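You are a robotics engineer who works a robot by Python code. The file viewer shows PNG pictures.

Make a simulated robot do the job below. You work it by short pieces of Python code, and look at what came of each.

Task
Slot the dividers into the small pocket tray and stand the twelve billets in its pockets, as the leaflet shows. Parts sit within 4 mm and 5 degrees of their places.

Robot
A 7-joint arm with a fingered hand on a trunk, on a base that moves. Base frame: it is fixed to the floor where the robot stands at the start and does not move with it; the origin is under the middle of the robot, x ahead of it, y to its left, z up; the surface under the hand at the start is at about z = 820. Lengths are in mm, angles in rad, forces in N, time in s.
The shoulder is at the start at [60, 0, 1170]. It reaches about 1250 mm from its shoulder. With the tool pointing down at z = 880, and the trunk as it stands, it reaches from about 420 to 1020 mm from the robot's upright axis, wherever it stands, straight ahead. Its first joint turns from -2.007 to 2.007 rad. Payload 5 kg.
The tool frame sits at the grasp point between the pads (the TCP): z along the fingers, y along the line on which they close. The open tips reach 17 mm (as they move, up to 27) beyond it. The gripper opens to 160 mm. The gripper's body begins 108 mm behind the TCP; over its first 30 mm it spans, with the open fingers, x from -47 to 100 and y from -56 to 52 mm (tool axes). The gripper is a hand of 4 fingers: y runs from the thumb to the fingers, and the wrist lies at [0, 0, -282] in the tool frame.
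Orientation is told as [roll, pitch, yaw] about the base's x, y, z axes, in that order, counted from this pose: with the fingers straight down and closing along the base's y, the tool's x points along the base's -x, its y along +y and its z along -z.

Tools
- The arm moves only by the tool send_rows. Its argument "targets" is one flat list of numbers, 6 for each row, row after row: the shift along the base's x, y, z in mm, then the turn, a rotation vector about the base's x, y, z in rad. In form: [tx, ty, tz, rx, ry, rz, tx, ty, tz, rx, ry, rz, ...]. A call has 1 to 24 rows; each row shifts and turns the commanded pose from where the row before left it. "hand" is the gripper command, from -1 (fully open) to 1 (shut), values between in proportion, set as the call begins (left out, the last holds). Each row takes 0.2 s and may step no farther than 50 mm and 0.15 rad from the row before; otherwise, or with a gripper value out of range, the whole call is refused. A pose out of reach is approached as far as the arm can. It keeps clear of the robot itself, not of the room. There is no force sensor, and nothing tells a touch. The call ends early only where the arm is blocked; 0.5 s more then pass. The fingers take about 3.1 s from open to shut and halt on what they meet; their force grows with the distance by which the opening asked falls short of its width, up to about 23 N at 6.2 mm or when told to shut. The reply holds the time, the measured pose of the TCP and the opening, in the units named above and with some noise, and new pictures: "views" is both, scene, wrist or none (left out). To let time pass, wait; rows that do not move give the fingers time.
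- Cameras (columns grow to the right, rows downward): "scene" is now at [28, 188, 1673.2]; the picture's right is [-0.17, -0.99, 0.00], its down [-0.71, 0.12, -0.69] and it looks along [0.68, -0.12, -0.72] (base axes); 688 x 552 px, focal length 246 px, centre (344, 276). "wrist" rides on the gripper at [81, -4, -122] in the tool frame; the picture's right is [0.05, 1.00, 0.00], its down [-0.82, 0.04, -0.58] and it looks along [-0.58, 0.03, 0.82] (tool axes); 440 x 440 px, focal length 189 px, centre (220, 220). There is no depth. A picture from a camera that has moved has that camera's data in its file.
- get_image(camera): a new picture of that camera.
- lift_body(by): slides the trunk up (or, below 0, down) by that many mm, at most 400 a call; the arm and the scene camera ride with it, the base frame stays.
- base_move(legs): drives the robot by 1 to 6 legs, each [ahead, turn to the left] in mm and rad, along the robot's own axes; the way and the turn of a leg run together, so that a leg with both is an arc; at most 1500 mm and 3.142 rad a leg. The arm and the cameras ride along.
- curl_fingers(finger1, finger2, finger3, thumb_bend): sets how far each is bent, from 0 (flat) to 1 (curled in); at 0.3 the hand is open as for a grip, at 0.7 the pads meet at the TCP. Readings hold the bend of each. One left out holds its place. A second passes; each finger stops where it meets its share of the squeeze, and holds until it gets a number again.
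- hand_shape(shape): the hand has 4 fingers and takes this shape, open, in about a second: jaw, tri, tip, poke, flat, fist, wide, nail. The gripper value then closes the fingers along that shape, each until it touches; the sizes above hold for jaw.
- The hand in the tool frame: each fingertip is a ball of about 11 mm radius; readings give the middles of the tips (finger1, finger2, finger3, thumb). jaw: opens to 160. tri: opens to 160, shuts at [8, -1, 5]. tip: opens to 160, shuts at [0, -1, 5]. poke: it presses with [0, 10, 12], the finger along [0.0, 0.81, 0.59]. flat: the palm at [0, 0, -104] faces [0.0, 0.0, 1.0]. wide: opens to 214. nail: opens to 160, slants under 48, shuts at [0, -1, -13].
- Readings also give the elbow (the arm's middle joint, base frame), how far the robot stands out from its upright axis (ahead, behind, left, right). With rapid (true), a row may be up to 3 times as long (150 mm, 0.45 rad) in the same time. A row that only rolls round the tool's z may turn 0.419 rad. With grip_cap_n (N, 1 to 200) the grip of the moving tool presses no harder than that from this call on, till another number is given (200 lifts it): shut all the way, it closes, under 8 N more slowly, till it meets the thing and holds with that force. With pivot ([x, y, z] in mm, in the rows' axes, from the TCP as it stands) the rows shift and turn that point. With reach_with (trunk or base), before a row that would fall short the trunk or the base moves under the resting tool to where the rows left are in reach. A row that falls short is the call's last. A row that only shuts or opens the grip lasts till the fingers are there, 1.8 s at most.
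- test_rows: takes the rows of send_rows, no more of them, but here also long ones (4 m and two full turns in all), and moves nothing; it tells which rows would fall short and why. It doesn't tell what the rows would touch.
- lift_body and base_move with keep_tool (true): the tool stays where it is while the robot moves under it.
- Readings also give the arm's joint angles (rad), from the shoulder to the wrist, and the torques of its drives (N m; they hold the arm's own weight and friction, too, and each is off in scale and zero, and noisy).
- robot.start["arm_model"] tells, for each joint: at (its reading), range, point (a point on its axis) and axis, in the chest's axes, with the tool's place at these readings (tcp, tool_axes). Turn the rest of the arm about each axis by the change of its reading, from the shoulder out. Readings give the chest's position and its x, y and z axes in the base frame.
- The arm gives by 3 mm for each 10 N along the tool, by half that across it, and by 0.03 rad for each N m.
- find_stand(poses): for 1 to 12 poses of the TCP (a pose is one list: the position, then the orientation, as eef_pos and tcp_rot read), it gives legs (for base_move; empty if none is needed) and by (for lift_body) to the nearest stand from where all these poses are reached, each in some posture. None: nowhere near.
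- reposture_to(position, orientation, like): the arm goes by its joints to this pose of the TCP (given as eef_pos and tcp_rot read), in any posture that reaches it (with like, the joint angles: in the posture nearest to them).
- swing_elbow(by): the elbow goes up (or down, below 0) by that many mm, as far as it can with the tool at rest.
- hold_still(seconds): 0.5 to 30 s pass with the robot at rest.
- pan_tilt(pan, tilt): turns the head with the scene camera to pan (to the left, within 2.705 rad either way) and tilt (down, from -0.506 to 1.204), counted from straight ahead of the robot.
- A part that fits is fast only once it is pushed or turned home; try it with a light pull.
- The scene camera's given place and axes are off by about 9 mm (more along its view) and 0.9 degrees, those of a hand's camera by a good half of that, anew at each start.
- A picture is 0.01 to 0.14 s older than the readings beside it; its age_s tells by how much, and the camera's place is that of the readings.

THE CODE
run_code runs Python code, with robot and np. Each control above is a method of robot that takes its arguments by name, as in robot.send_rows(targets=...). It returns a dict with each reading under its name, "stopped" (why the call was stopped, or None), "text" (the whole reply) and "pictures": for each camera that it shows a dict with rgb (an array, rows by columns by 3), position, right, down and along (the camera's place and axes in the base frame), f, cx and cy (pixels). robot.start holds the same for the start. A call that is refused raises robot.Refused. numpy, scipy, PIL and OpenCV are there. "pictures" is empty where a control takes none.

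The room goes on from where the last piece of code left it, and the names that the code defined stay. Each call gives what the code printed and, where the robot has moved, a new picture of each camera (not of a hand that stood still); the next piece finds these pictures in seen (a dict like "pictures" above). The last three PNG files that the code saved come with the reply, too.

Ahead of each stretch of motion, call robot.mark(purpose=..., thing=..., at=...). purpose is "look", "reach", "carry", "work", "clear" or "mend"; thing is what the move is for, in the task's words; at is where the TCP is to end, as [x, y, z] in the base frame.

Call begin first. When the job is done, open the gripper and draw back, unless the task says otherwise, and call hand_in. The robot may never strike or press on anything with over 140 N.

Request:
begin()

```text
The code runs in /workdir/runs/start0.
time_s: 0.0
eef_pos: [623.2, -139.9, 1064.8]
tcp_rot: [0.0, 0.0, 0.0]
grip_width: 160.1
shape: jaw
bend: [0.3, 0.3, 0.3, 0.3]
fingertips: [[30.6, 89.3, 7.2], [0.4, 90.2, 6.9], [-29.9, 90.4, 6.7], [0.4, -92.8, 3.9]]
joint angles: [0.623, 0.379, 0.457, 1.963, -0.218, 0.846, -1.618]
joint torques: [-0.82, -27.31, 2.18, -12.37, -0.02, -0.21, 0.2]
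elbow: [250.0, -113.0, 1620.9]
trunk travel left (down, up): [-525.0, 465.0]
robot x, y, heading: [3.3, -1.8, 0.001]
stands out: [678.0, 310.0, 350.0, 350.0]
chest position: [0.1, 0.1, 1169.7]
chest axes: [[1.0, 0.0, -0.0001], [0.0, 1.0, 0.0], [0.0001, 0.0, 1.0]]
head pan, tilt: [-0.171, 0.805]
at 0 s; pictures: scene, wrist
```

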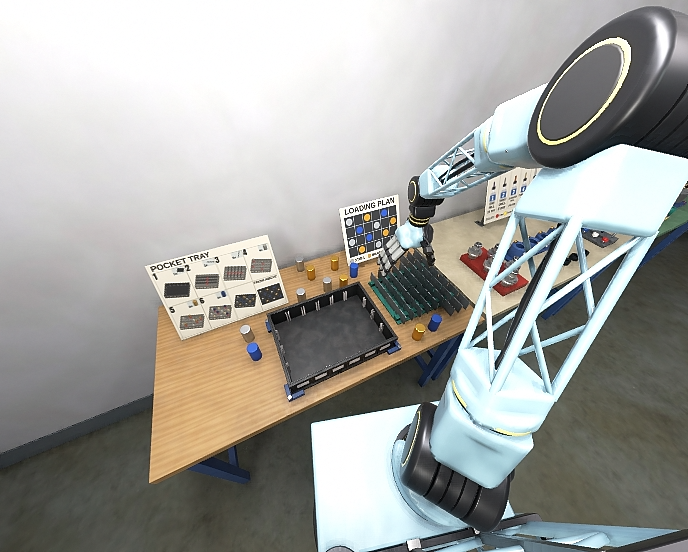

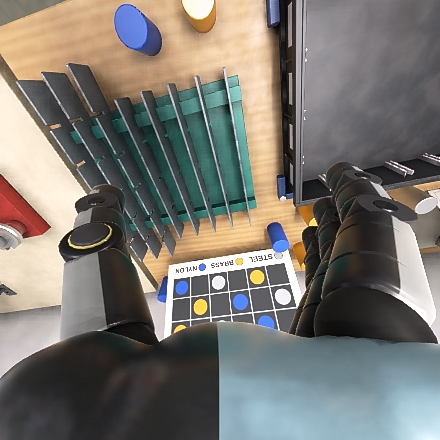

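```python
import numpy as np, cv2, json
from PIL import Image
print({k:(v if k not in('pictures',) else None) for k,v in robot.start.items() if k!='text'})
P=robot.start['pictures']
for k,v in P.items(): print(k,{a:b for a,b in v.items() if a!='rgb'})
def crop(p,box,s,name):
    im=Image.fromarray(np.asarray(p['rgb'] if isinstance(p,dict) else p).astype(np.uint8)).crop(box)
    im=im.resize((int(im.width*s),int(im.height*s)),Image.LANCZOS); im.save(name); return im
crop(P['scene'],(135,225,305,350),7,'a.png')
crop(P['scene'],(230,180,490,410),5,'b.png')
crop(P['wrist'],(0,0,440,440),3,'c.png')
```

```text
{'stopped': None, 'time_s': 0.0, 'eef_pos': [623.2, -139.9, 1064.8], 'tcp_rot': [0.0, 0.0, 0.0], 'grip_width': 160.1, 'shape': 'jaw', 'bend': [0.3, 0.3, 0.3, 0.3], 'fingertips': [[30.6, 89.3, 7.2], [0.4, 90.2, 6.9], [-29.9, 90.4, 6.7], [0.4, -92.8, 3.9]], 'joint angles': [0.623, 0.379, 0.457, 1.963, -0.218, 0.846, -1.618], 'joint torques': [-0.82, -27.31, 2.18, -12.37, -0.02, -0.21, 0.2], 'elbow': [250.0, -113.0, 1620.9], 'trunk travel left (down, up)': [-525.0, 465.0], 'robot x, y, heading': [3.3, -1.8, 0.001], 'stands out': [678.0, 310.0, 350.0, 350.0], 'chest position': [0.1, 0.1, 1169.7], 'chest axes': [[1.0, 0.0, -0.0001], [0.0, 1.0, 0.0], [0.0001, 0.0, 1.0]], 'head pan, tilt': [-0.171, 0.805], 'pictures': None, 'arm_model': {'at': [0.62256, 0.37874, 0.45797, 1.9635, -0.21886, 0.84718, -1.61792], 'range': [[-1.95477, 1.95477], [-0.31416, 2.70526], [-2.56563, 2.56563], [0.03491, 2.56563], [-2.86234, 2.86234], [-2.00713, 2.00713], [-3.00197, 3.00197]], 'point': [[59.9, 0.0, -99.9], [59.9, 0.0, 0.1], [104.9, -32.3, 139.2], [250.2, -113.1, 449.6], [388.1, -128.9, 383.6], [622.7, -139.8, 176.2], [622.7, -139.7, 106.2]], 'axis': [[0.0001, 0.0, -1.0], [0.5831, 0.8124, 0.0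], [0.3003, -0.2156, 0.9292], [0.1893, 0.9682, 0.1635], [0.7488, -0.0347, -0.6619], [0.0469, 0.9989, 0.0008], [0.0002, 0.0008, -1.0]], 'slides': [False, False, False, False, False, False, False], 'tcp': [622.8, -139.6, -105.5], 'tool_axes': [[-1.0, -0.0002, -0.0002], [-0.0002, 1.0, 0.0008], [0.0002, 0.0008, -1.0]]}}
scene {'position': array([  28. ,  188. , 1673.2]), 'right': array([-0.1706, -0.9853,  0.    ]), 'down': array([-0.7106,  0.123 , -0.6927]), 'along': array([ 0.6826, -0.1182, -0.7212]), 'f': 246.1, 'cx': 344.0, 'cy': 276.0, 'age_s': 0.089}
wrist {'position': array([ 541.1, -142.3, 1187.4]), 'right': array([-5.290e-02,  9.987e-01,  1.000e-04]), 'down': array([0.8142, 0.0431, 0.579 ]), 'along': array([ 0.5782,  0.0306, -0.8153]), 'f': 188.6, 'cx': 220.0, 'cy': 220.0, 'age_s': 0.101}
at 0 s; pictures: a.png, b.png, c.png
```

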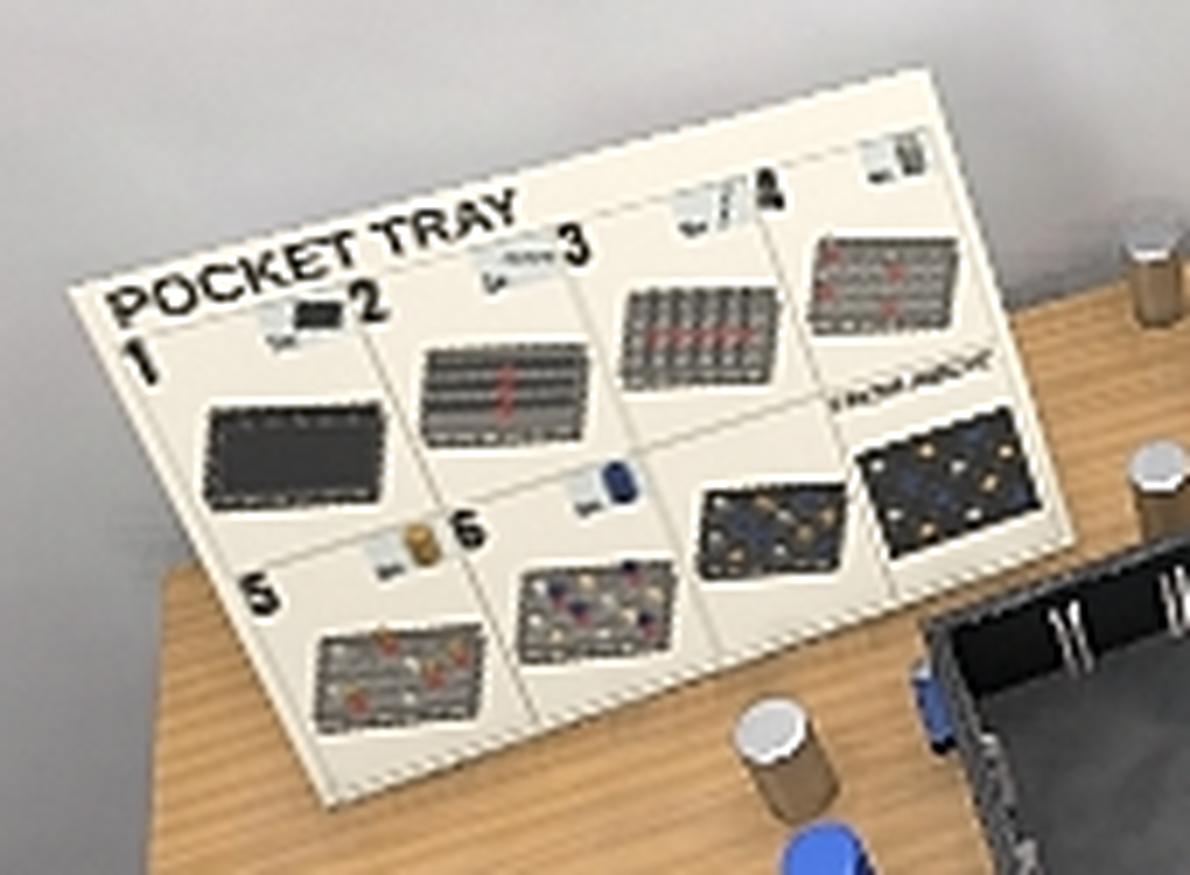

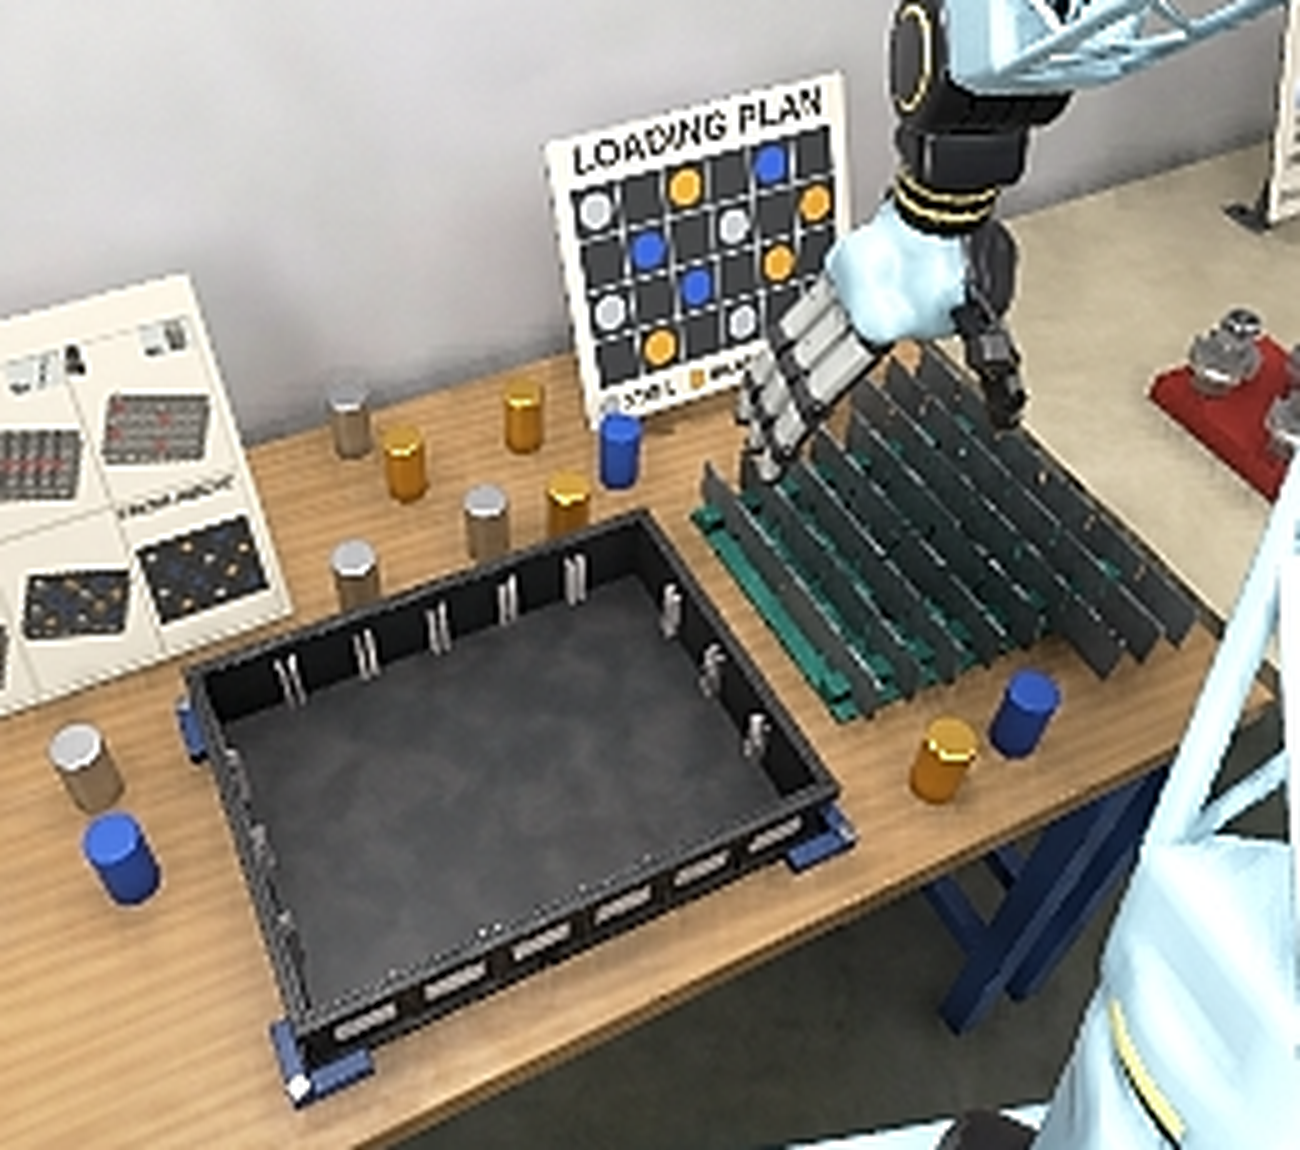

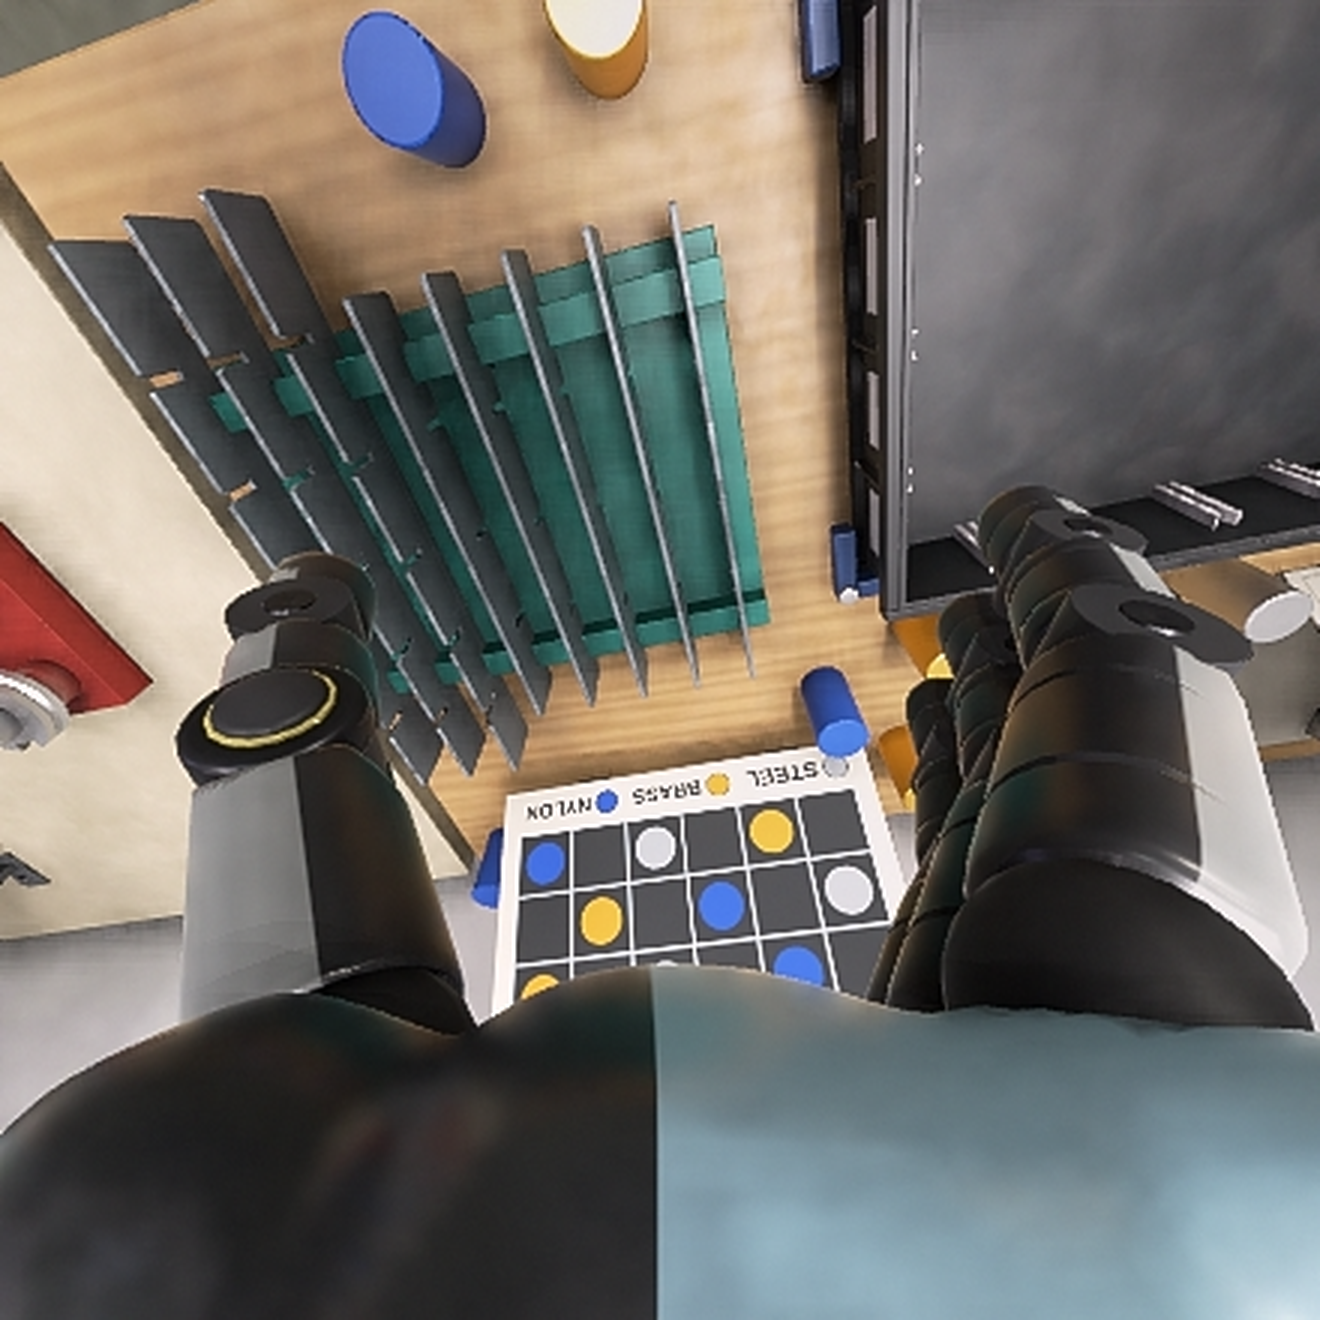

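```python
import time
from scipy.spatial.transform import Rotation as Rot
def avgimg(cam,n=8):
    ims=[];ps=[];rs=[]
    for i in range(n):
        r=robot.get_image(camera=cam); p=r['pictures'][cam]; ims.append(p['rgb'].astype(np.float32)); ps.append(p); rs.append(r)
    q=dict(ps[-1]); q['rgb']=np.mean(ims,0); q['ims']=ims
    for k in('position','right','down','along'): q[k]=np.mean([p[k] for p in ps],0)
    q['rs']=[{k:v for k,v in r.items() if k not in('pictures',)} for r in rs]
    return q
S0=avgimg('scene',8); W0=avgimg('wrist',8)
print(W0['rs'][0]); 
print([r.get('eef_pos') for r in W0['rs']],[r.get('tcp_rot') for r in W0['rs']])
print(np.std(S0['ims'],0).mean(),np.std(W0['ims'],0).mean())
def ray(p,u,v):
    d=p['along']+p['right']*(u-p['cx'])/p['f']+p['down']*(v-p['cy'])/p['f']; return d/np.linalg.norm(d)
def bp(p,u,v,z):
    d=ray(p,u,v); return p['position']+d*(z-p['position'][2])/d[2]
def proj(p,X):
    X=np.asarray(X,float)-p['position']; z=X@p['along']
    return np.stack([p['cx']+p['f']*(X@p['right'])/z,p['cy']+p['f']*(X@p['down'])/z],-1)
crop(S0,(230,180,490,410),5,'b.png')
crop(S0,(135,225,305,350),7,'a.png')
crop(W0,(0,40,300,300),4.5,'c.png')
```

```text
{'stopped': None, 'text': 'taken', 'taken': ''}
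[None, None, None, None, None, None, None, None] [None, None, None, None, None, None, None, None]
0.6793284 3.9537225
at 0 s; pictures: b.png, a.png, c.png
```

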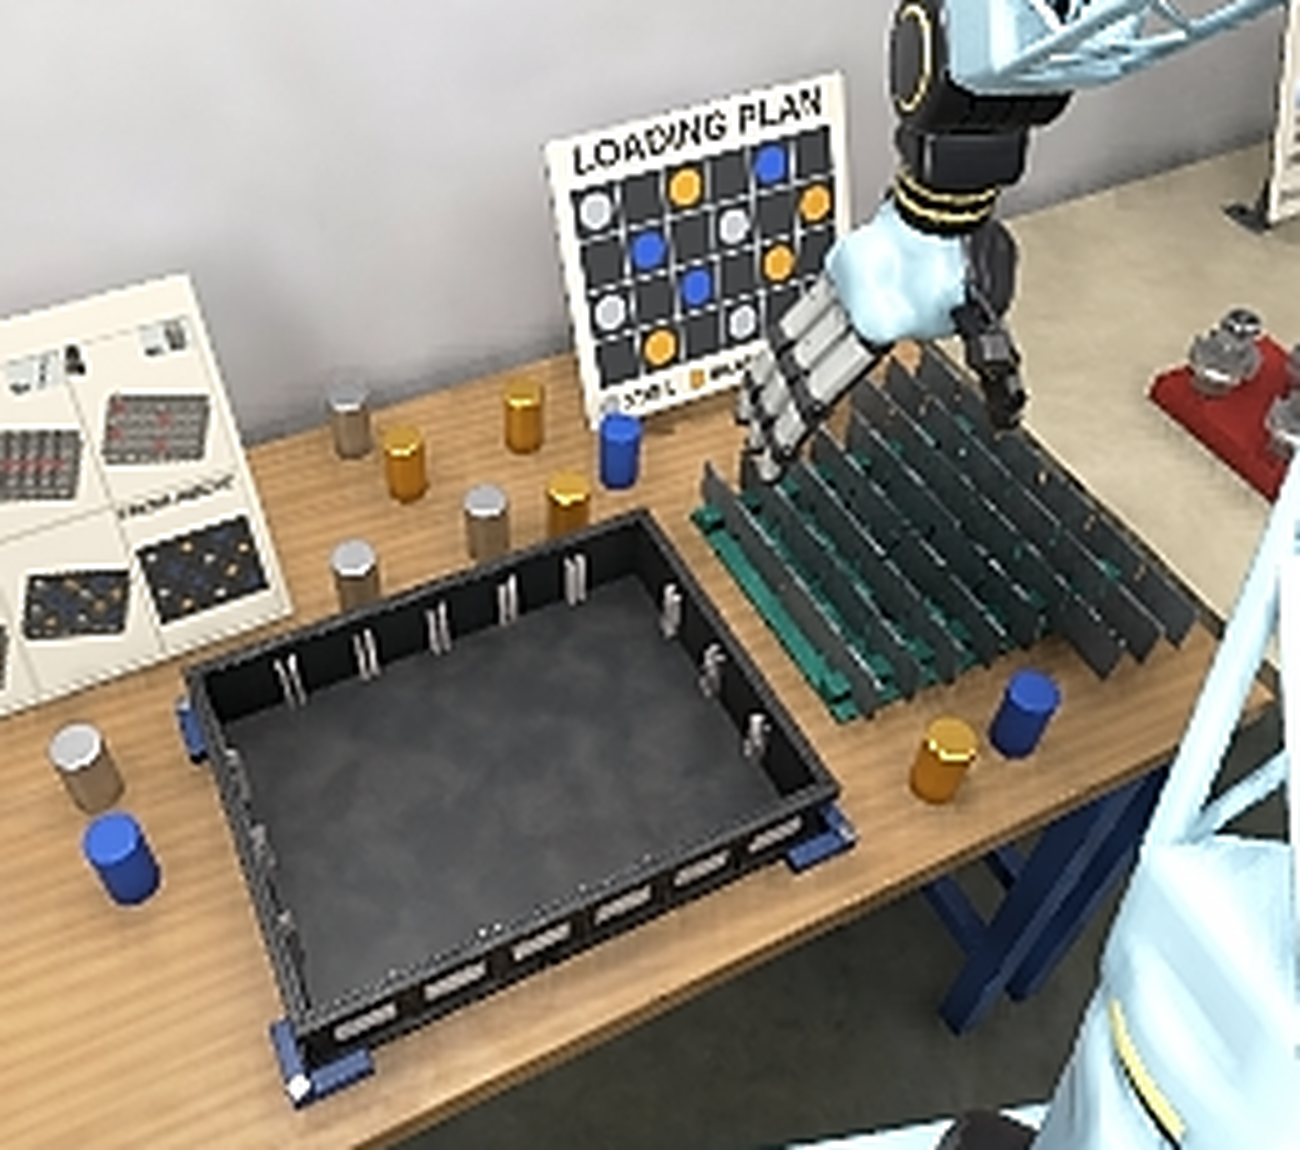

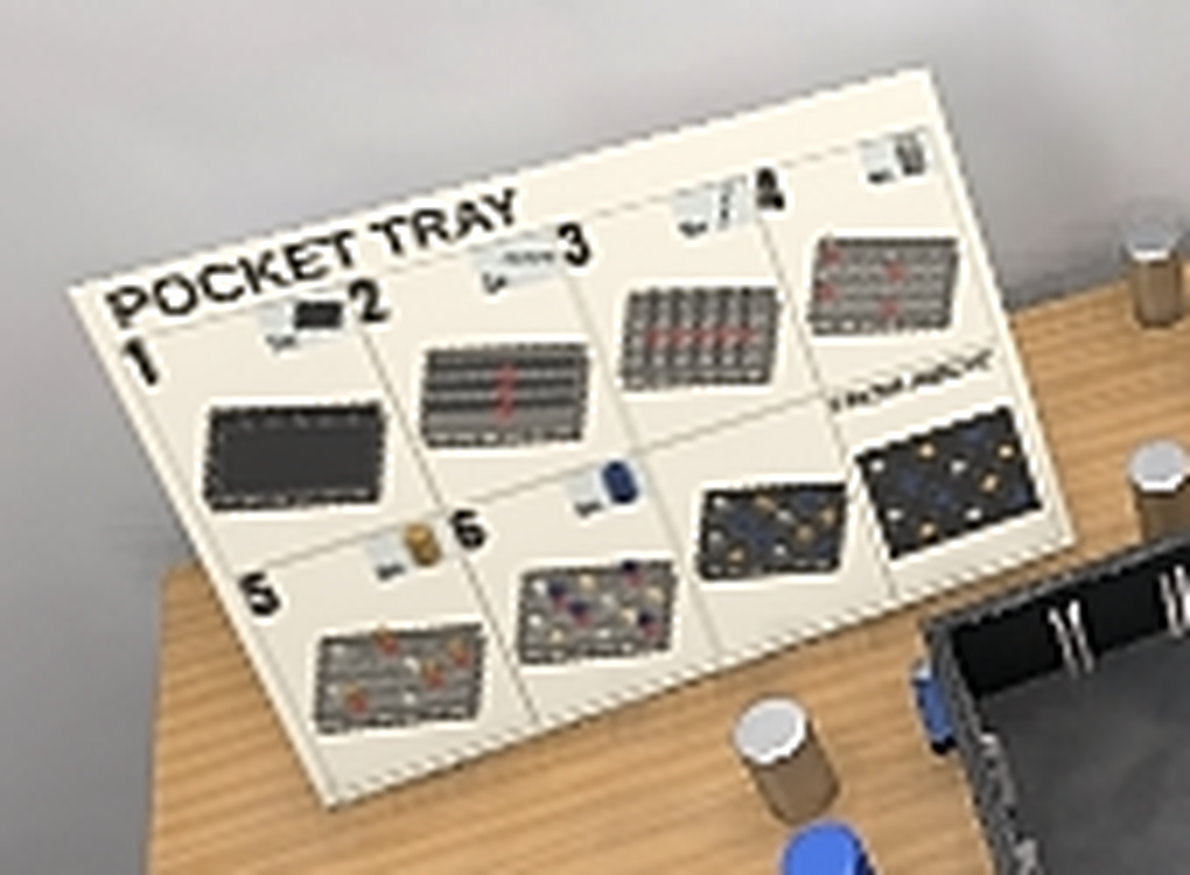

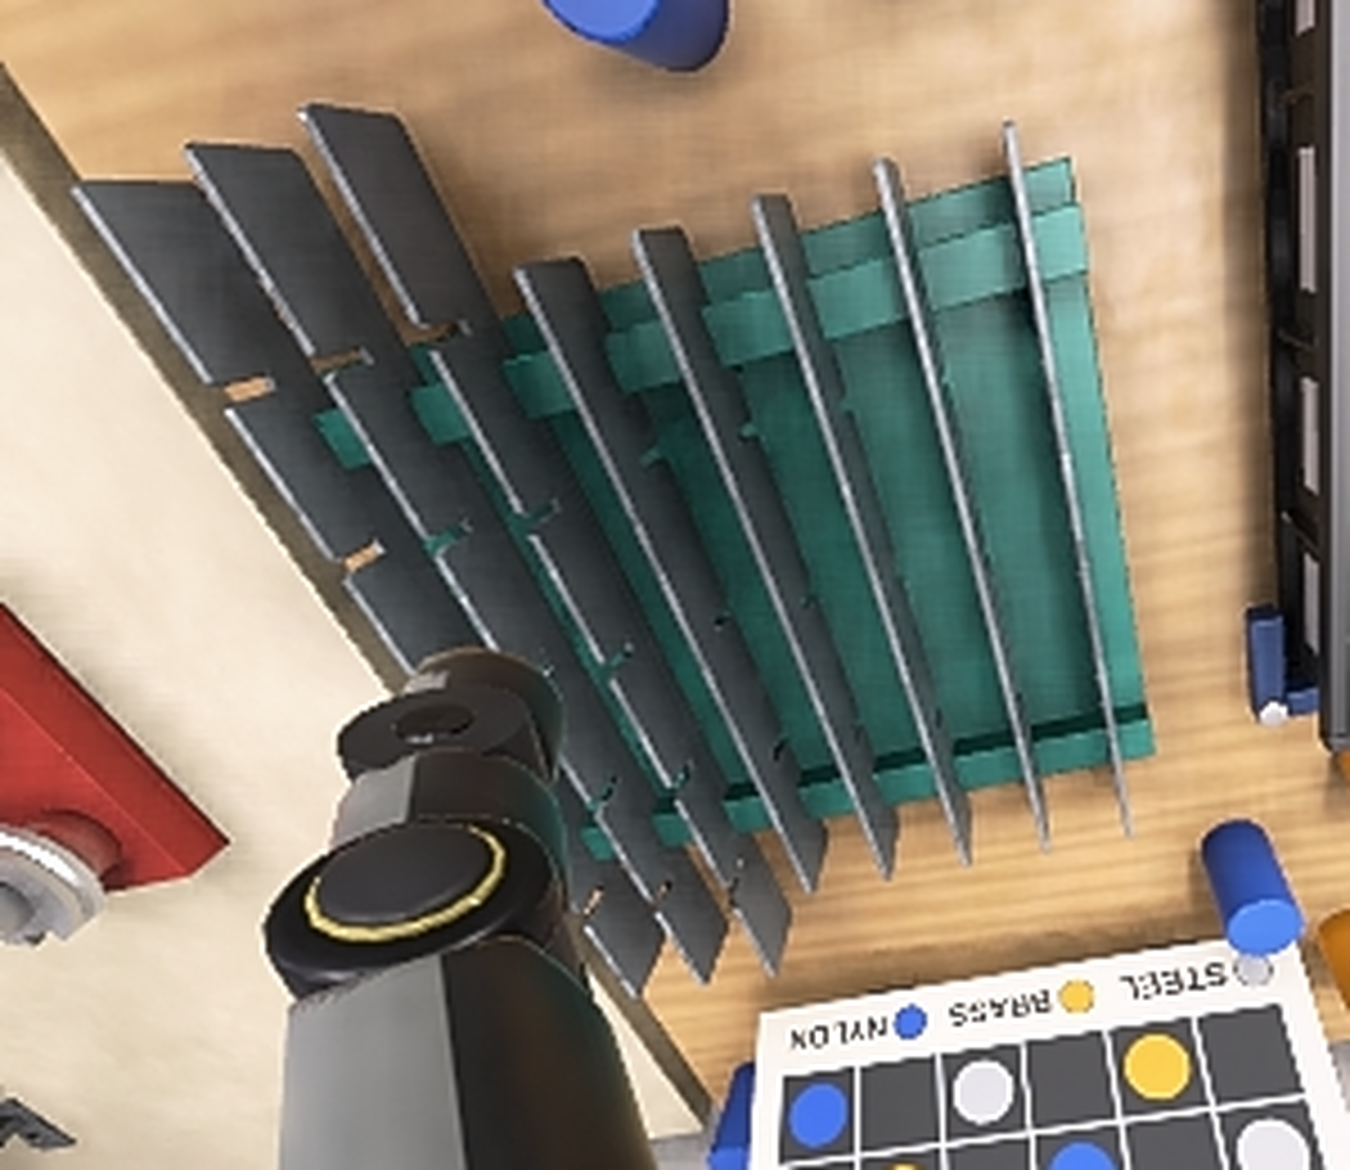

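```python
def tri(obs):
    A=np.zeros((3,3));b=np.zeros(3)
    for p,u,v in obs:
        d=ray(p,u,v);M=np.eye(3)-np.outer(d,d);A+=M;b+=M@p['position']
    X=np.linalg.solve(A,b)
    return X,[np.round(proj(p,X)-[u,v],1) for p,u,v in obs]
np.set_printoptions(precision=2,suppress=True,linewidth=160)
s=lambda x,y:(S0,230+x/5,180+y/5)
w=lambda x,y:(W0,x/4.5,40+y/4.5)
w3=lambda x,y:(W0,x/3,y/3)
print('rack corner near-left',tri([s(838,722),w(1071,157)]))
print('rack corner far-left',tri([s(692,517),w(1154,752)]))
print('screw',tri([s(850,835),s(850,835)+()][:1]+[w3(820,0)]))
print('tray far right top',tri([s(643,508),w3(886,617)]))
print('short0 far top',tri([s(707,463),w(1129,835)]))
print('short0 near top',tri([s(876,690),w(1008,124)]))
print('blue top far',tri([s(620,423),w(1262,927)]))
print('blue top near',tri([s(1033,690),w3(393,80)]))
print('long2 near top',tri([s(1120,643),w(302,110)]))
print('long1 near top',tri([s(1162,628),w(187,148)]))
print('long0 near top',tri([s(1200,611),w(74,190)]))
for z in (820,880):
  print(z,[bp(*s(*q),z) for q in[(186,672),(643,508),(838,790),(298,1040)]])
print('table',[bp(S0,*q,820) for q in[(149,483),(159,306),(477,307)]])
for nm,q in dict(st1=(348,398),st2=(486,502),st3=(354,559),st4=(77,747),br1=(402,440),br2=(523,392),br3=(568,488),br4=(950,738),ny1=(620,423),ny2=(114,837),ny3=(1033,690)).items():
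    print(nm,bp(*s(*q),880))
```

```text
rack corner near-left (array([ 525.95, -115.91,  828.87]), [array([ 0., -0.]), array([-0.,  0.])])
rack corner far-left (array([752.27, -51.3 , 837.32]), [array([0.1, 0.2]), array([0.2, 0.6])])
screw (array([439.97, -86.8 , 821.47]), [array([-2.8, -1.1]), array([-5.9, -7.8])])
tray far right top (array([713.  ,   4.21, 897.6 ]), [array([0.5, 0.9]), array([0.7, 2.4])])
short0 far top (array([770.33, -66.75, 884.27]), [array([0.3, 0.7]), array([0.4, 1.5])])
short0 near top (array([ 521.52, -137.89,  874.57]), [array([0.1, 0. ]), array([0.2, 0.2])])
blue top far (array([819.11,   3.06, 894.12]), [array([0.3, 1.5]), array([0.4, 3.3])])
blue top near (array([ 491.72, -246.41,  890.34]), [array([-0.5,  0.1]), array([-1.9, -0.8])])
long2 near top (array([ 528.85, -340.29,  877.27]), [array([-0.6,  0.2]), array([-2.2, -0.3])])
long1 near top (array([ 539.52, -382.79,  871.88]), [array([-0.8,  0.4]), array([-3.5, -0.1])])
long0 near top (array([ 552.04, -424.68,  868.51]), [array([-0.7,  0.5]), array([-3.3,  0.2])])
820 [array([670.98, 402.49, 820.  ]), array([787.83, -13.28, 820.  ]), array([472.29, -99.48, 820.  ]), array([354.74, 316.07, 820.  ])]
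880 [array([625.77, 387.4 , 880.  ]), array([734.39,   0.88, 880.  ]), array([441.04, -79.27, 880.  ]), array([331.76, 307.06, 880.  ])]
table [array([172.01, 689.23, 820.  ]), array([794.97, 863.1 , 820.  ]), array([ 556.61, -482.35,  820.  ])]
st1 [921.89 248.36 880.  ]
st2 [764.93 135.3  880.  ]
st3 [718.9  252.91 880.  ]
st4 [571.14 464.   880.  ]
br1 [855.61 201.99 880.  ]
br2 [901.83  82.47 880.  ]
br3 [769.34  61.43 880.  ]
br4 [ 468.27 -175.16  880.  ]
ny1 [843.61  -0.7  880.  ]
ny2 [492.18 431.09 880.  ]
ny3 [ 497.76 -254.18  880.  ]
at 0 s; pictures: none, as the robot has not moved
```

```python
for i in range(5):
    p=robot.get_image(camera='wrist')['pictures']['wrist']; print(p['position'],*[np.array2string(p[k],precision=4) for k in('right','down','along')])
W0=avgimg('wrist',24)
crop(W0,(260,0,440,220),6,'a.png')
crop(W0,(0,40,140,200),8,'b.png')
crop(S0,(260,275,410,405),9,'c.png')
```

```text
[ 541.1 -142.3 1187.4] [-0.0529  0.9987  0.0001] [0.8142 0.0431 0.579 ] [ 0.5782  0.0306 -0.8153]
[ 541.1 -142.3 1187.4] [-0.0529  0.9987  0.0001] [0.8142 0.0431 0.579 ] [ 0.5782  0.0306 -0.8153]
[ 541.1 -142.3 1187.4] [-0.0529  0.9987  0.0001] [0.8142 0.0431 0.579 ] [ 0.5782  0.0306 -0.8153]
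[ 541.1 -142.3 1187.4] [-0.0529  0.9987  0.0001] [0.8142 0.0431 0.579 ] [ 0.5782  0.0306 -0.8153]
[ 541.1 -142.3 1187.4] [-0.0529  0.9987  0.0001] [0.8142 0.0431 0.579 ] [ 0.5782  0.0306 -0.8153]
at 0 s; pictures: a.png, b.png, c.png
```

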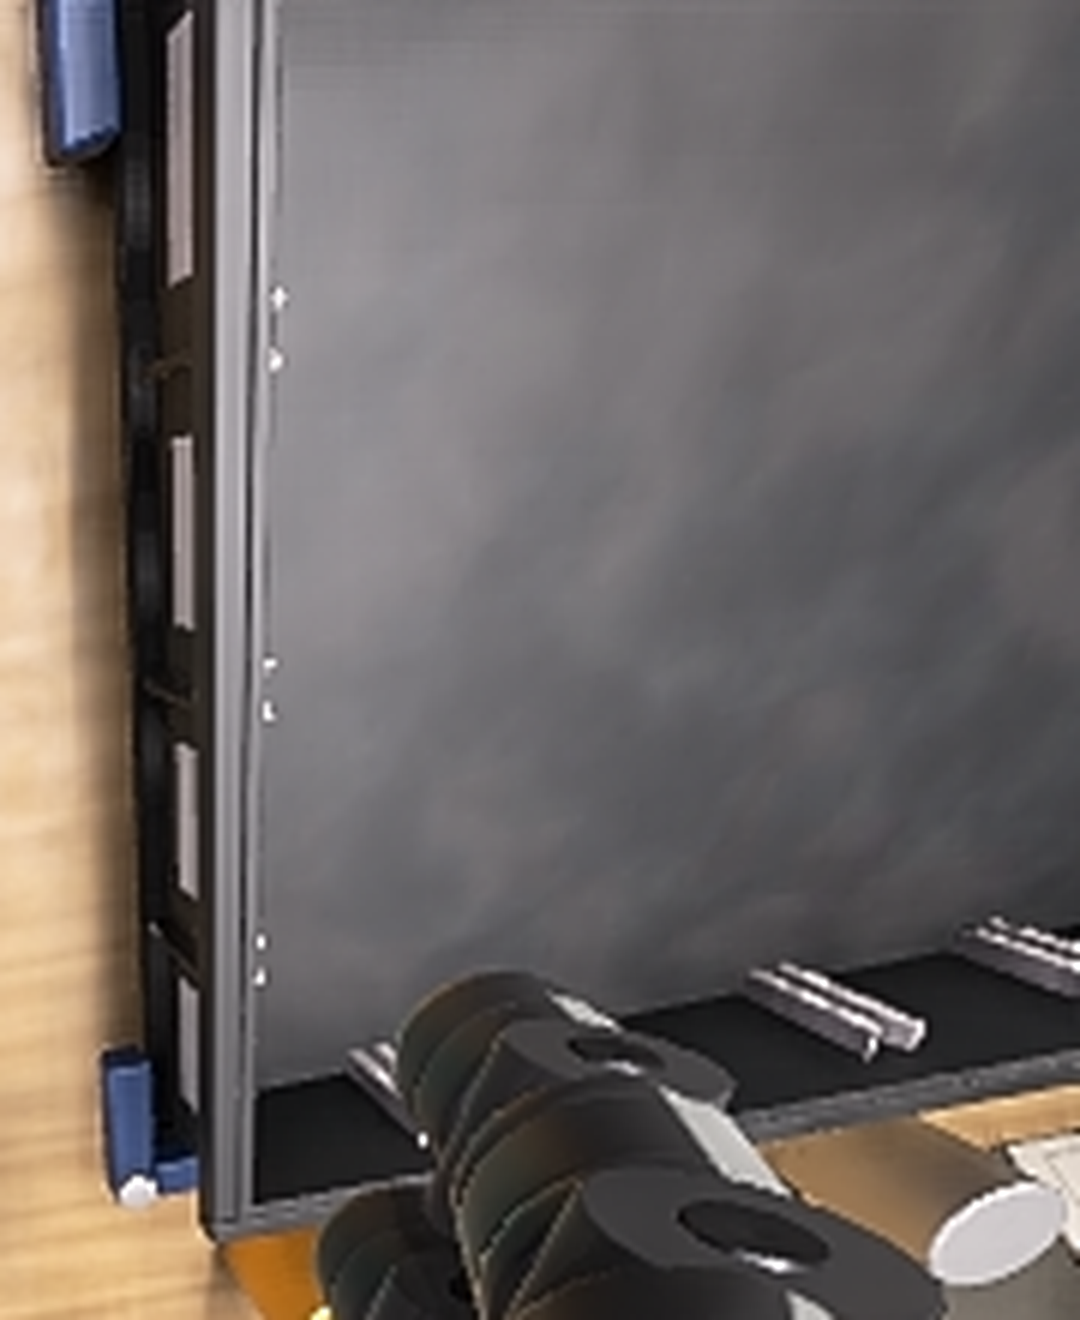

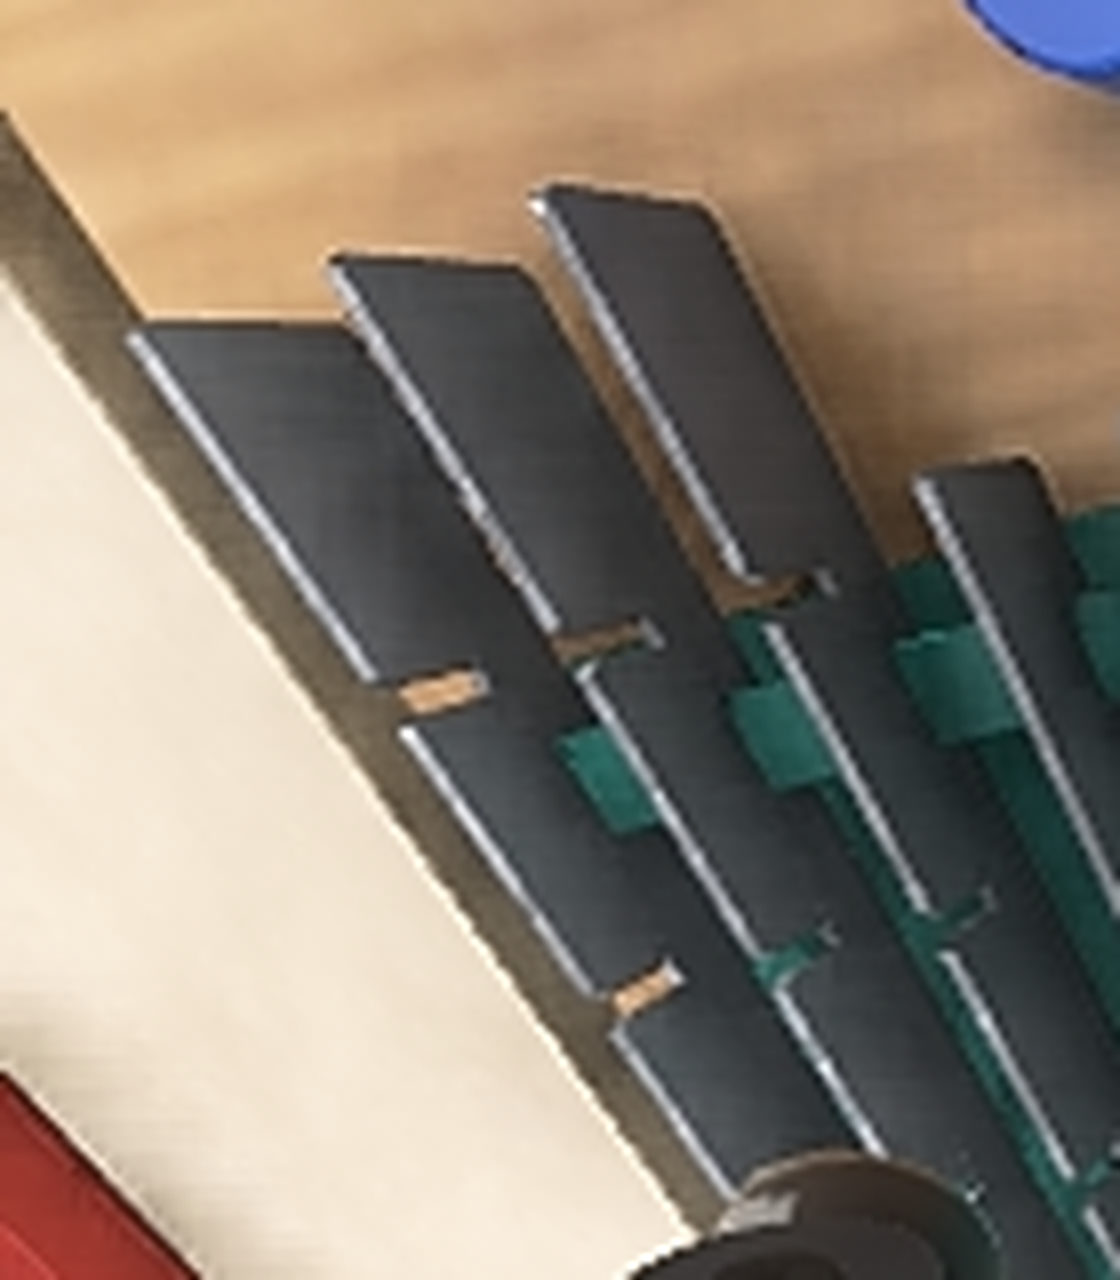

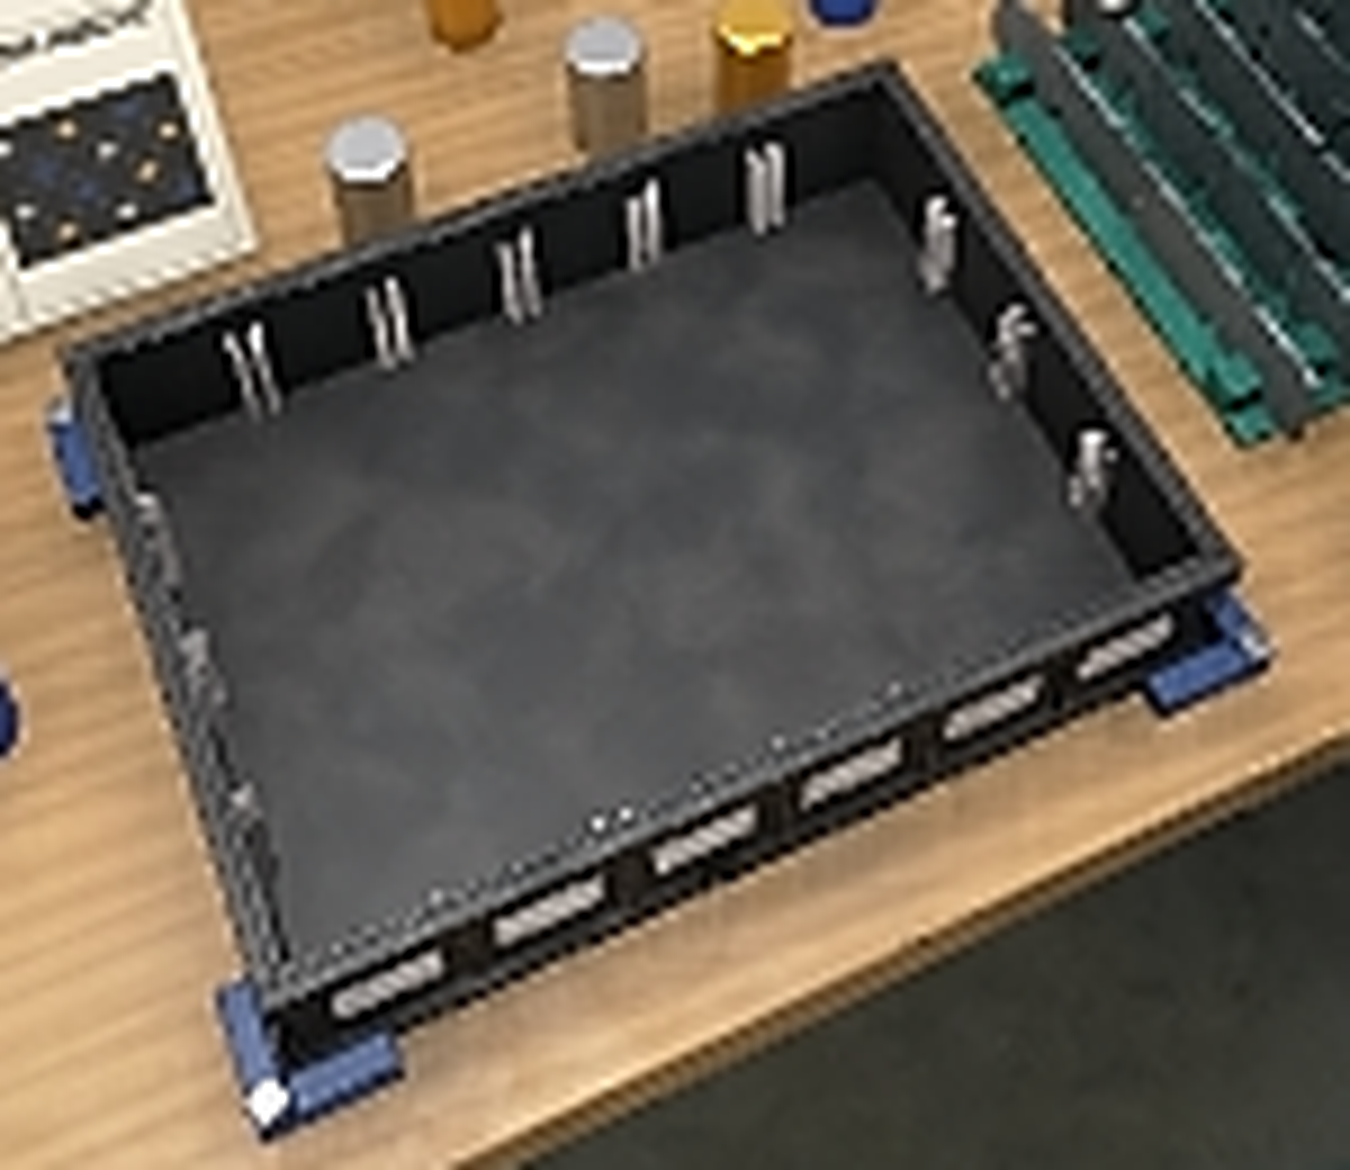

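```python
for z in (870,880):
  print('z',z)
  for nm,a,b in [('L0',(74,190),(637,995)),('L1',(187,148),(706,983)),('L2',(302,110),(773,975)),('S4',(519,273),(811,891)),('S3',(636,235),(888,879)),('S2',(757,199),(966,864)),('S1',(880,163),(1046,851)),('S0',(1008,124),(1129,835))]:
    A=bp(*w(*a),z);B=bp(*w(*b),z);d=B-A
    print(nm,A,B,(A+B)/2,np.linalg.norm(d).round(1),np.degrees(np.arctan2(d[1],d[0])).round(2))
lib=r'''
import numpy as np, pickle
from scipy.spatial.transform import Rotation as Rot
R0=np.diag([-1.,1,-1])
def Rz(a): return Rot.from_rotvec([0,0,a]).as_matrix()
def Rtool(rpy): return Rot.from_euler('xyz',rpy).as_matrix()@R0
def hand_for(wd): return float(np.clip(1-2*wd/160.,-1,1))
class St: pass
'''
exec(lib)
st=St(); st.p=np.array([623.0,-139.7,1064.5]); st.R=Rot.identity(); st.log=[]; st.last=robot.start
VIEWS={'W0':W0,'S0':S0}; W0['read']=robot.start; S0['read']=robot.start
def plan(wps,vmax=45,wmax=0.13,ease=True,blend=0,nmin=1):
    """wps: list of (pos, yaw or Rot). smooth rows from the commanded pose"""
    Ps=[st.p]+[np.array(q[0],float) for q in wps]
    Rs=[st.R]+[(q[1] if isinstance(q[1],Rot) else Rot.from_rotvec([0,0,q[1]])) for q in wps]
    pp=[];rr=[];cc=[]
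    for i in range(len(wps)):
        dr=(Rs[i+1]*Rs[i].inv()).as_rotvec(); dp=Ps[i+1]-Ps[i]
        vm=wps[i][2] if len(wps[i])>2 else vmax
        c=max(np.linalg.norm(dp)/vm,np.linalg.norm(dr)/wmax,1e-6)
        n=max(2,int(c*20))
        for k in range(n):
            t=(k+1)/n; pp.append(Ps[i]+t*dp); rr.append((Rot.from_rotvec(t*dr)*Rs[i]*st.R.inv()).as_rotvec()); cc.append(c/n)
    pp=np.array([Ps[0]]+pp); rr=np.array([np.zeros(3)]+rr); cc=np.r_[0,np.cumsum(cc)]
    T=cc[-1]; N=max(nmin,int(np.ceil(T+(1.0 if ease and T>1.5 else 0))))
    wt=np.ones(N)
    if ease and N>2: wt[0]=.5; wt[-1]=.5
    ts=np.r_[0,np.cumsum(wt)]/wt.sum()*T
    Q=np.stack([np.interp(ts,cc,pp[:,j]) for j in range(3)],1); V=np.stack([np.interp(ts,cc,rr[:,j]) for j in range(3)],1)
    for _ in range(blend):
        Q[1:-1]=.25*Q[:-2]+.5*Q[1:-1]+.25*Q[2:]; V[1:-1]=.25*V[:-2]+.5*V[1:-1]+.25*V[2:]
    rows=[np.r_[Q[i+1]-Q[i],(Rot.from_rotvec(V[i+1])*Rot.from_rotvec(V[i]).inv()).as_rotvec()] for i in range(N)]
    return np.array(rows)
def send(rows,**kw):
    rows=np.array(rows,float).reshape(-1,6); r=None
    for i in range(0,len(rows),24):
        ch=rows[i:i+24]
        r=robot.send_rows(targets=[float(x) for x in ch.ravel()],**kw)
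        for q in ch: st.p=st.p+q[:3]; st.R=Rot.from_rotvec(q[3:])*st.R
        st.last=r; st.log.append({k:v for k,v in r.items() if k!='pictures'})
        if r['stopped']: print('STOPPED',r['stopped'],r['text']); break
    return r
def go(wps,hand=None,cap=None,quiet=False,**kw):
    k={}
    if hand is not None: k['hand']=hand
    if cap is not None: k['grip_cap_n']=cap
    r=send(plan(wps,**kw),**k)
    if not quiet: show(r)
    return r
def show(r):
    print('t',r['time_s'],'pos',r['eef_pos'],'rot',r['tcp_rot'],'cmd',st.p,np.array2string(st.R.as_euler('xyz'),precision=4),'grip',r['grip_width'])
def snap(name,cams=('wrist','scene'),n=12):
    out=[]
    for c in cams:
        q=avgimg(c,n if c=='wrist' else 3); q['read']={k:v for k,v in st.last.items() if k!='pictures'}; q['cmd']=(st.p.copy(),st.R); del q['ims']
        VIEWS[('W' if c=='wrist' else 'S')+name]=q; out.append(q)
    return out
rows=plan([([725,-377,990],0.27)]); print(rows)
print(robot.test_rows(targets=[float(x) for x in rows.ravel()])['text'])
```

```text
z 870
L0 [ 551.48 -418.79  870.  ] [ 899.29 -315.2   870.  ] [ 725.38 -367.    870.  ] 362.9 16.59
L1 [ 539.39 -379.77  870.  ] [ 887.89 -276.49  870.  ] [ 713.64 -328.13  870.  ] 363.5 16.51
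L2 [ 528.71 -342.26  870.  ] [ 879.84 -240.02  870.  ] [ 704.28 -291.14  870.  ] 365.7 16.23
S4 [ 565.91 -290.27  870.  ] [ 819.66 -215.77  870.  ] [ 692.79 -253.02  870.  ] 264.5 16.36
S3 [ 553.88 -251.42  870.  ] [ 809.96 -177.8   870.  ] [ 681.92 -214.61  870.  ] 266.4 16.04
S2 [ 542.79 -213.04  870.  ] [ 798.58 -140.22  870.  ] [ 670.68 -176.63  870.  ] 266.0 15.89
S1 [ 532.1  -175.56  870.  ] [ 788.64 -102.56  870.  ] [ 660.37 -139.06  870.  ] 266.7 15.88
S0 [ 521.06 -138.11  870.  ] [777.1  -64.59 870.  ] [ 649.08 -101.35  870.  ] 266.4 16.02
z 880
L0 [ 551.15 -410.08  880.  ] [ 888.   -309.75  880.  ] [ 719.58 -359.92  880.  ] 351.5 16.59
L1 [ 539.44 -372.29  880.  ] [ 876.96 -272.26  880.  ] [ 708.2  -322.27  880.  ] 352.0 16.51
L2 [ 529.1  -335.96  880.  ] [ 869.17 -236.95  880.  ] [ 699.14 -286.45  880.  ] 354.2 16.23
S4 [ 565.13 -285.61  880.  ] [ 810.89 -213.45  880.  ] [ 688.01 -249.53  880.  ] 256.1 16.36
S3 [ 553.48 -247.98  880.  ] [ 801.49 -176.68  880.  ] [ 677.49 -212.33  880.  ] 258.1 16.04
S2 [ 542.74 -210.81  880.  ] [ 790.47 -140.29  880.  ] [ 666.6  -175.55  880.  ] 257.6 15.89
S1 [ 532.38 -174.51  880.  ] [ 780.85 -103.81  880.  ] [ 656.61 -139.16  880.  ] 258.3 15.88
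S0 [ 521.69 -138.24  880.  ] [769.67 -67.04 880.  ] [ 645.68 -102.64  880.  ] 258.0 16.02
[[  8.5  -19.78  -6.21   0.     0.     0.02]
 [ 17.   -39.55 -12.42   0.     0.     0.05]
 [ 17.   -39.55 -12.42   0.     0.     0.05]
 [ 17.   -39.55 -12.42   0.     0.     0.05]
 [ 17.   -39.55 -12.42   0.     0.     0.04]
 [ 17.   -39.55 -12.42   0.     0.     0.04]
 [  8.5  -19.77  -6.21   0.     0.     0.02]]
every row is in reach
fingertips at the last pose, as now bent (base frame): [[672.0, -298.0, 983.0], [701.0, -290.0, 983.0], [730.0, -282.0, 983.0], [749.0, -466.0, 986.0]]
at 0 s; pictures: scene, wrist
```

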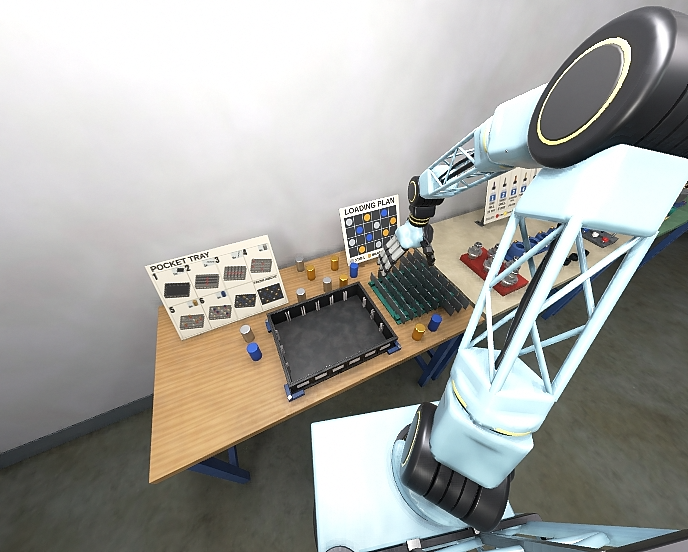

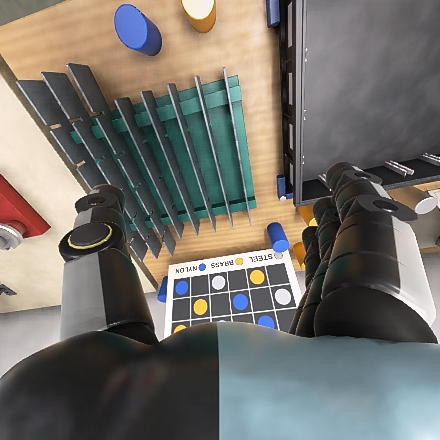

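```python
robot.mark(purpose='reach',thing='long divider',at=[722,-364,862])
r=go([([680,-280,1030],0.17)],hand=hand_for(22))
snap('1')
r=go([([720,-364,960],0.281)],hand=hand_for(22))
snap('2')
print(r['text'])
for k in('W1','W2'): print({a:b for a,b in VIEWS[k].items() if a in('position','right','down','along')})
crop(VIEWS['W1'],(0,0,440,440),3,'a.png');crop(VIEWS['W2'],(0,0,440,440),3,'b.png');crop(VIEWS['S2'],(360,170,520,350),7,'c.png')
```

```text
t 1.6 pos [680.3, -280.4, 1029.5] rot [0.001, -0.002, 0.169] cmd [ 680. -280. 1030.] [0.   0.   0.17] grip 88.1
t 3.9 pos [720.0, -361.6, 960.9] rot [0.001, 0.002, 0.284] cmd [ 720. -364.  960.] [0.    0.    0.281] grip 22.8
time_s: 3.9
eef_pos: [720.0, -361.6, 960.9]
tcp_rot: [0.001, 0.002, 0.284]
grip_width: 22.8
shape: jaw
bend: [0.65, 0.65, 0.65, 0.64]
fingertips: [[30.5, 21.5, 5.5], [0.1, 21.8, 5.9], [-30.3, 21.4, 5.9], [0.8, -24.1, 4.4]]
joint angles: [0.773, 0.792, 0.412, 1.517, -0.368, 0.913, -2.1]
joint torques: [-1.97, -42.41, 4.49, -12.2, -0.02, 0.06, 0.35]
elbow: [345.0, -253.7, 1493.5]
joints allow a turn about the tool's z of: [5.934, -1.222]
trunk travel left (down, up): [-525.0, 465.0]
robot x, y, heading: [3.3, -1.8, 0.001]
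stands out: [781.0, 310.0, 350.0, 444.0]
chest position: [0.0, 0.1, 1169.8]
chest axes: [[1.0, 0.0001, -0.0001], [-0.0001, 1.0, -0.0001], [0.0001, 0.0001, 1.0]]
head pan, tilt: [-0.171, 0.805]
{'position': array([ 599.51, -296.65, 1151.19]), 'right': array([-0.22,  0.98, -0.  ]), 'down': array([0.79, 0.18, 0.58]), 'along': array([ 0.57,  0.13, -0.81])}
{'position': array([ 642.5, -388.7, 1082. ]), 'right': array([-0.33,  0.94,  0.  ]), 'down': array([0.77, 0.27, 0.58]), 'along': array([ 0.54,  0.19, -0.82])}
at 4 s; pictures: scene, wrist, a.png, b.png, c.png
```

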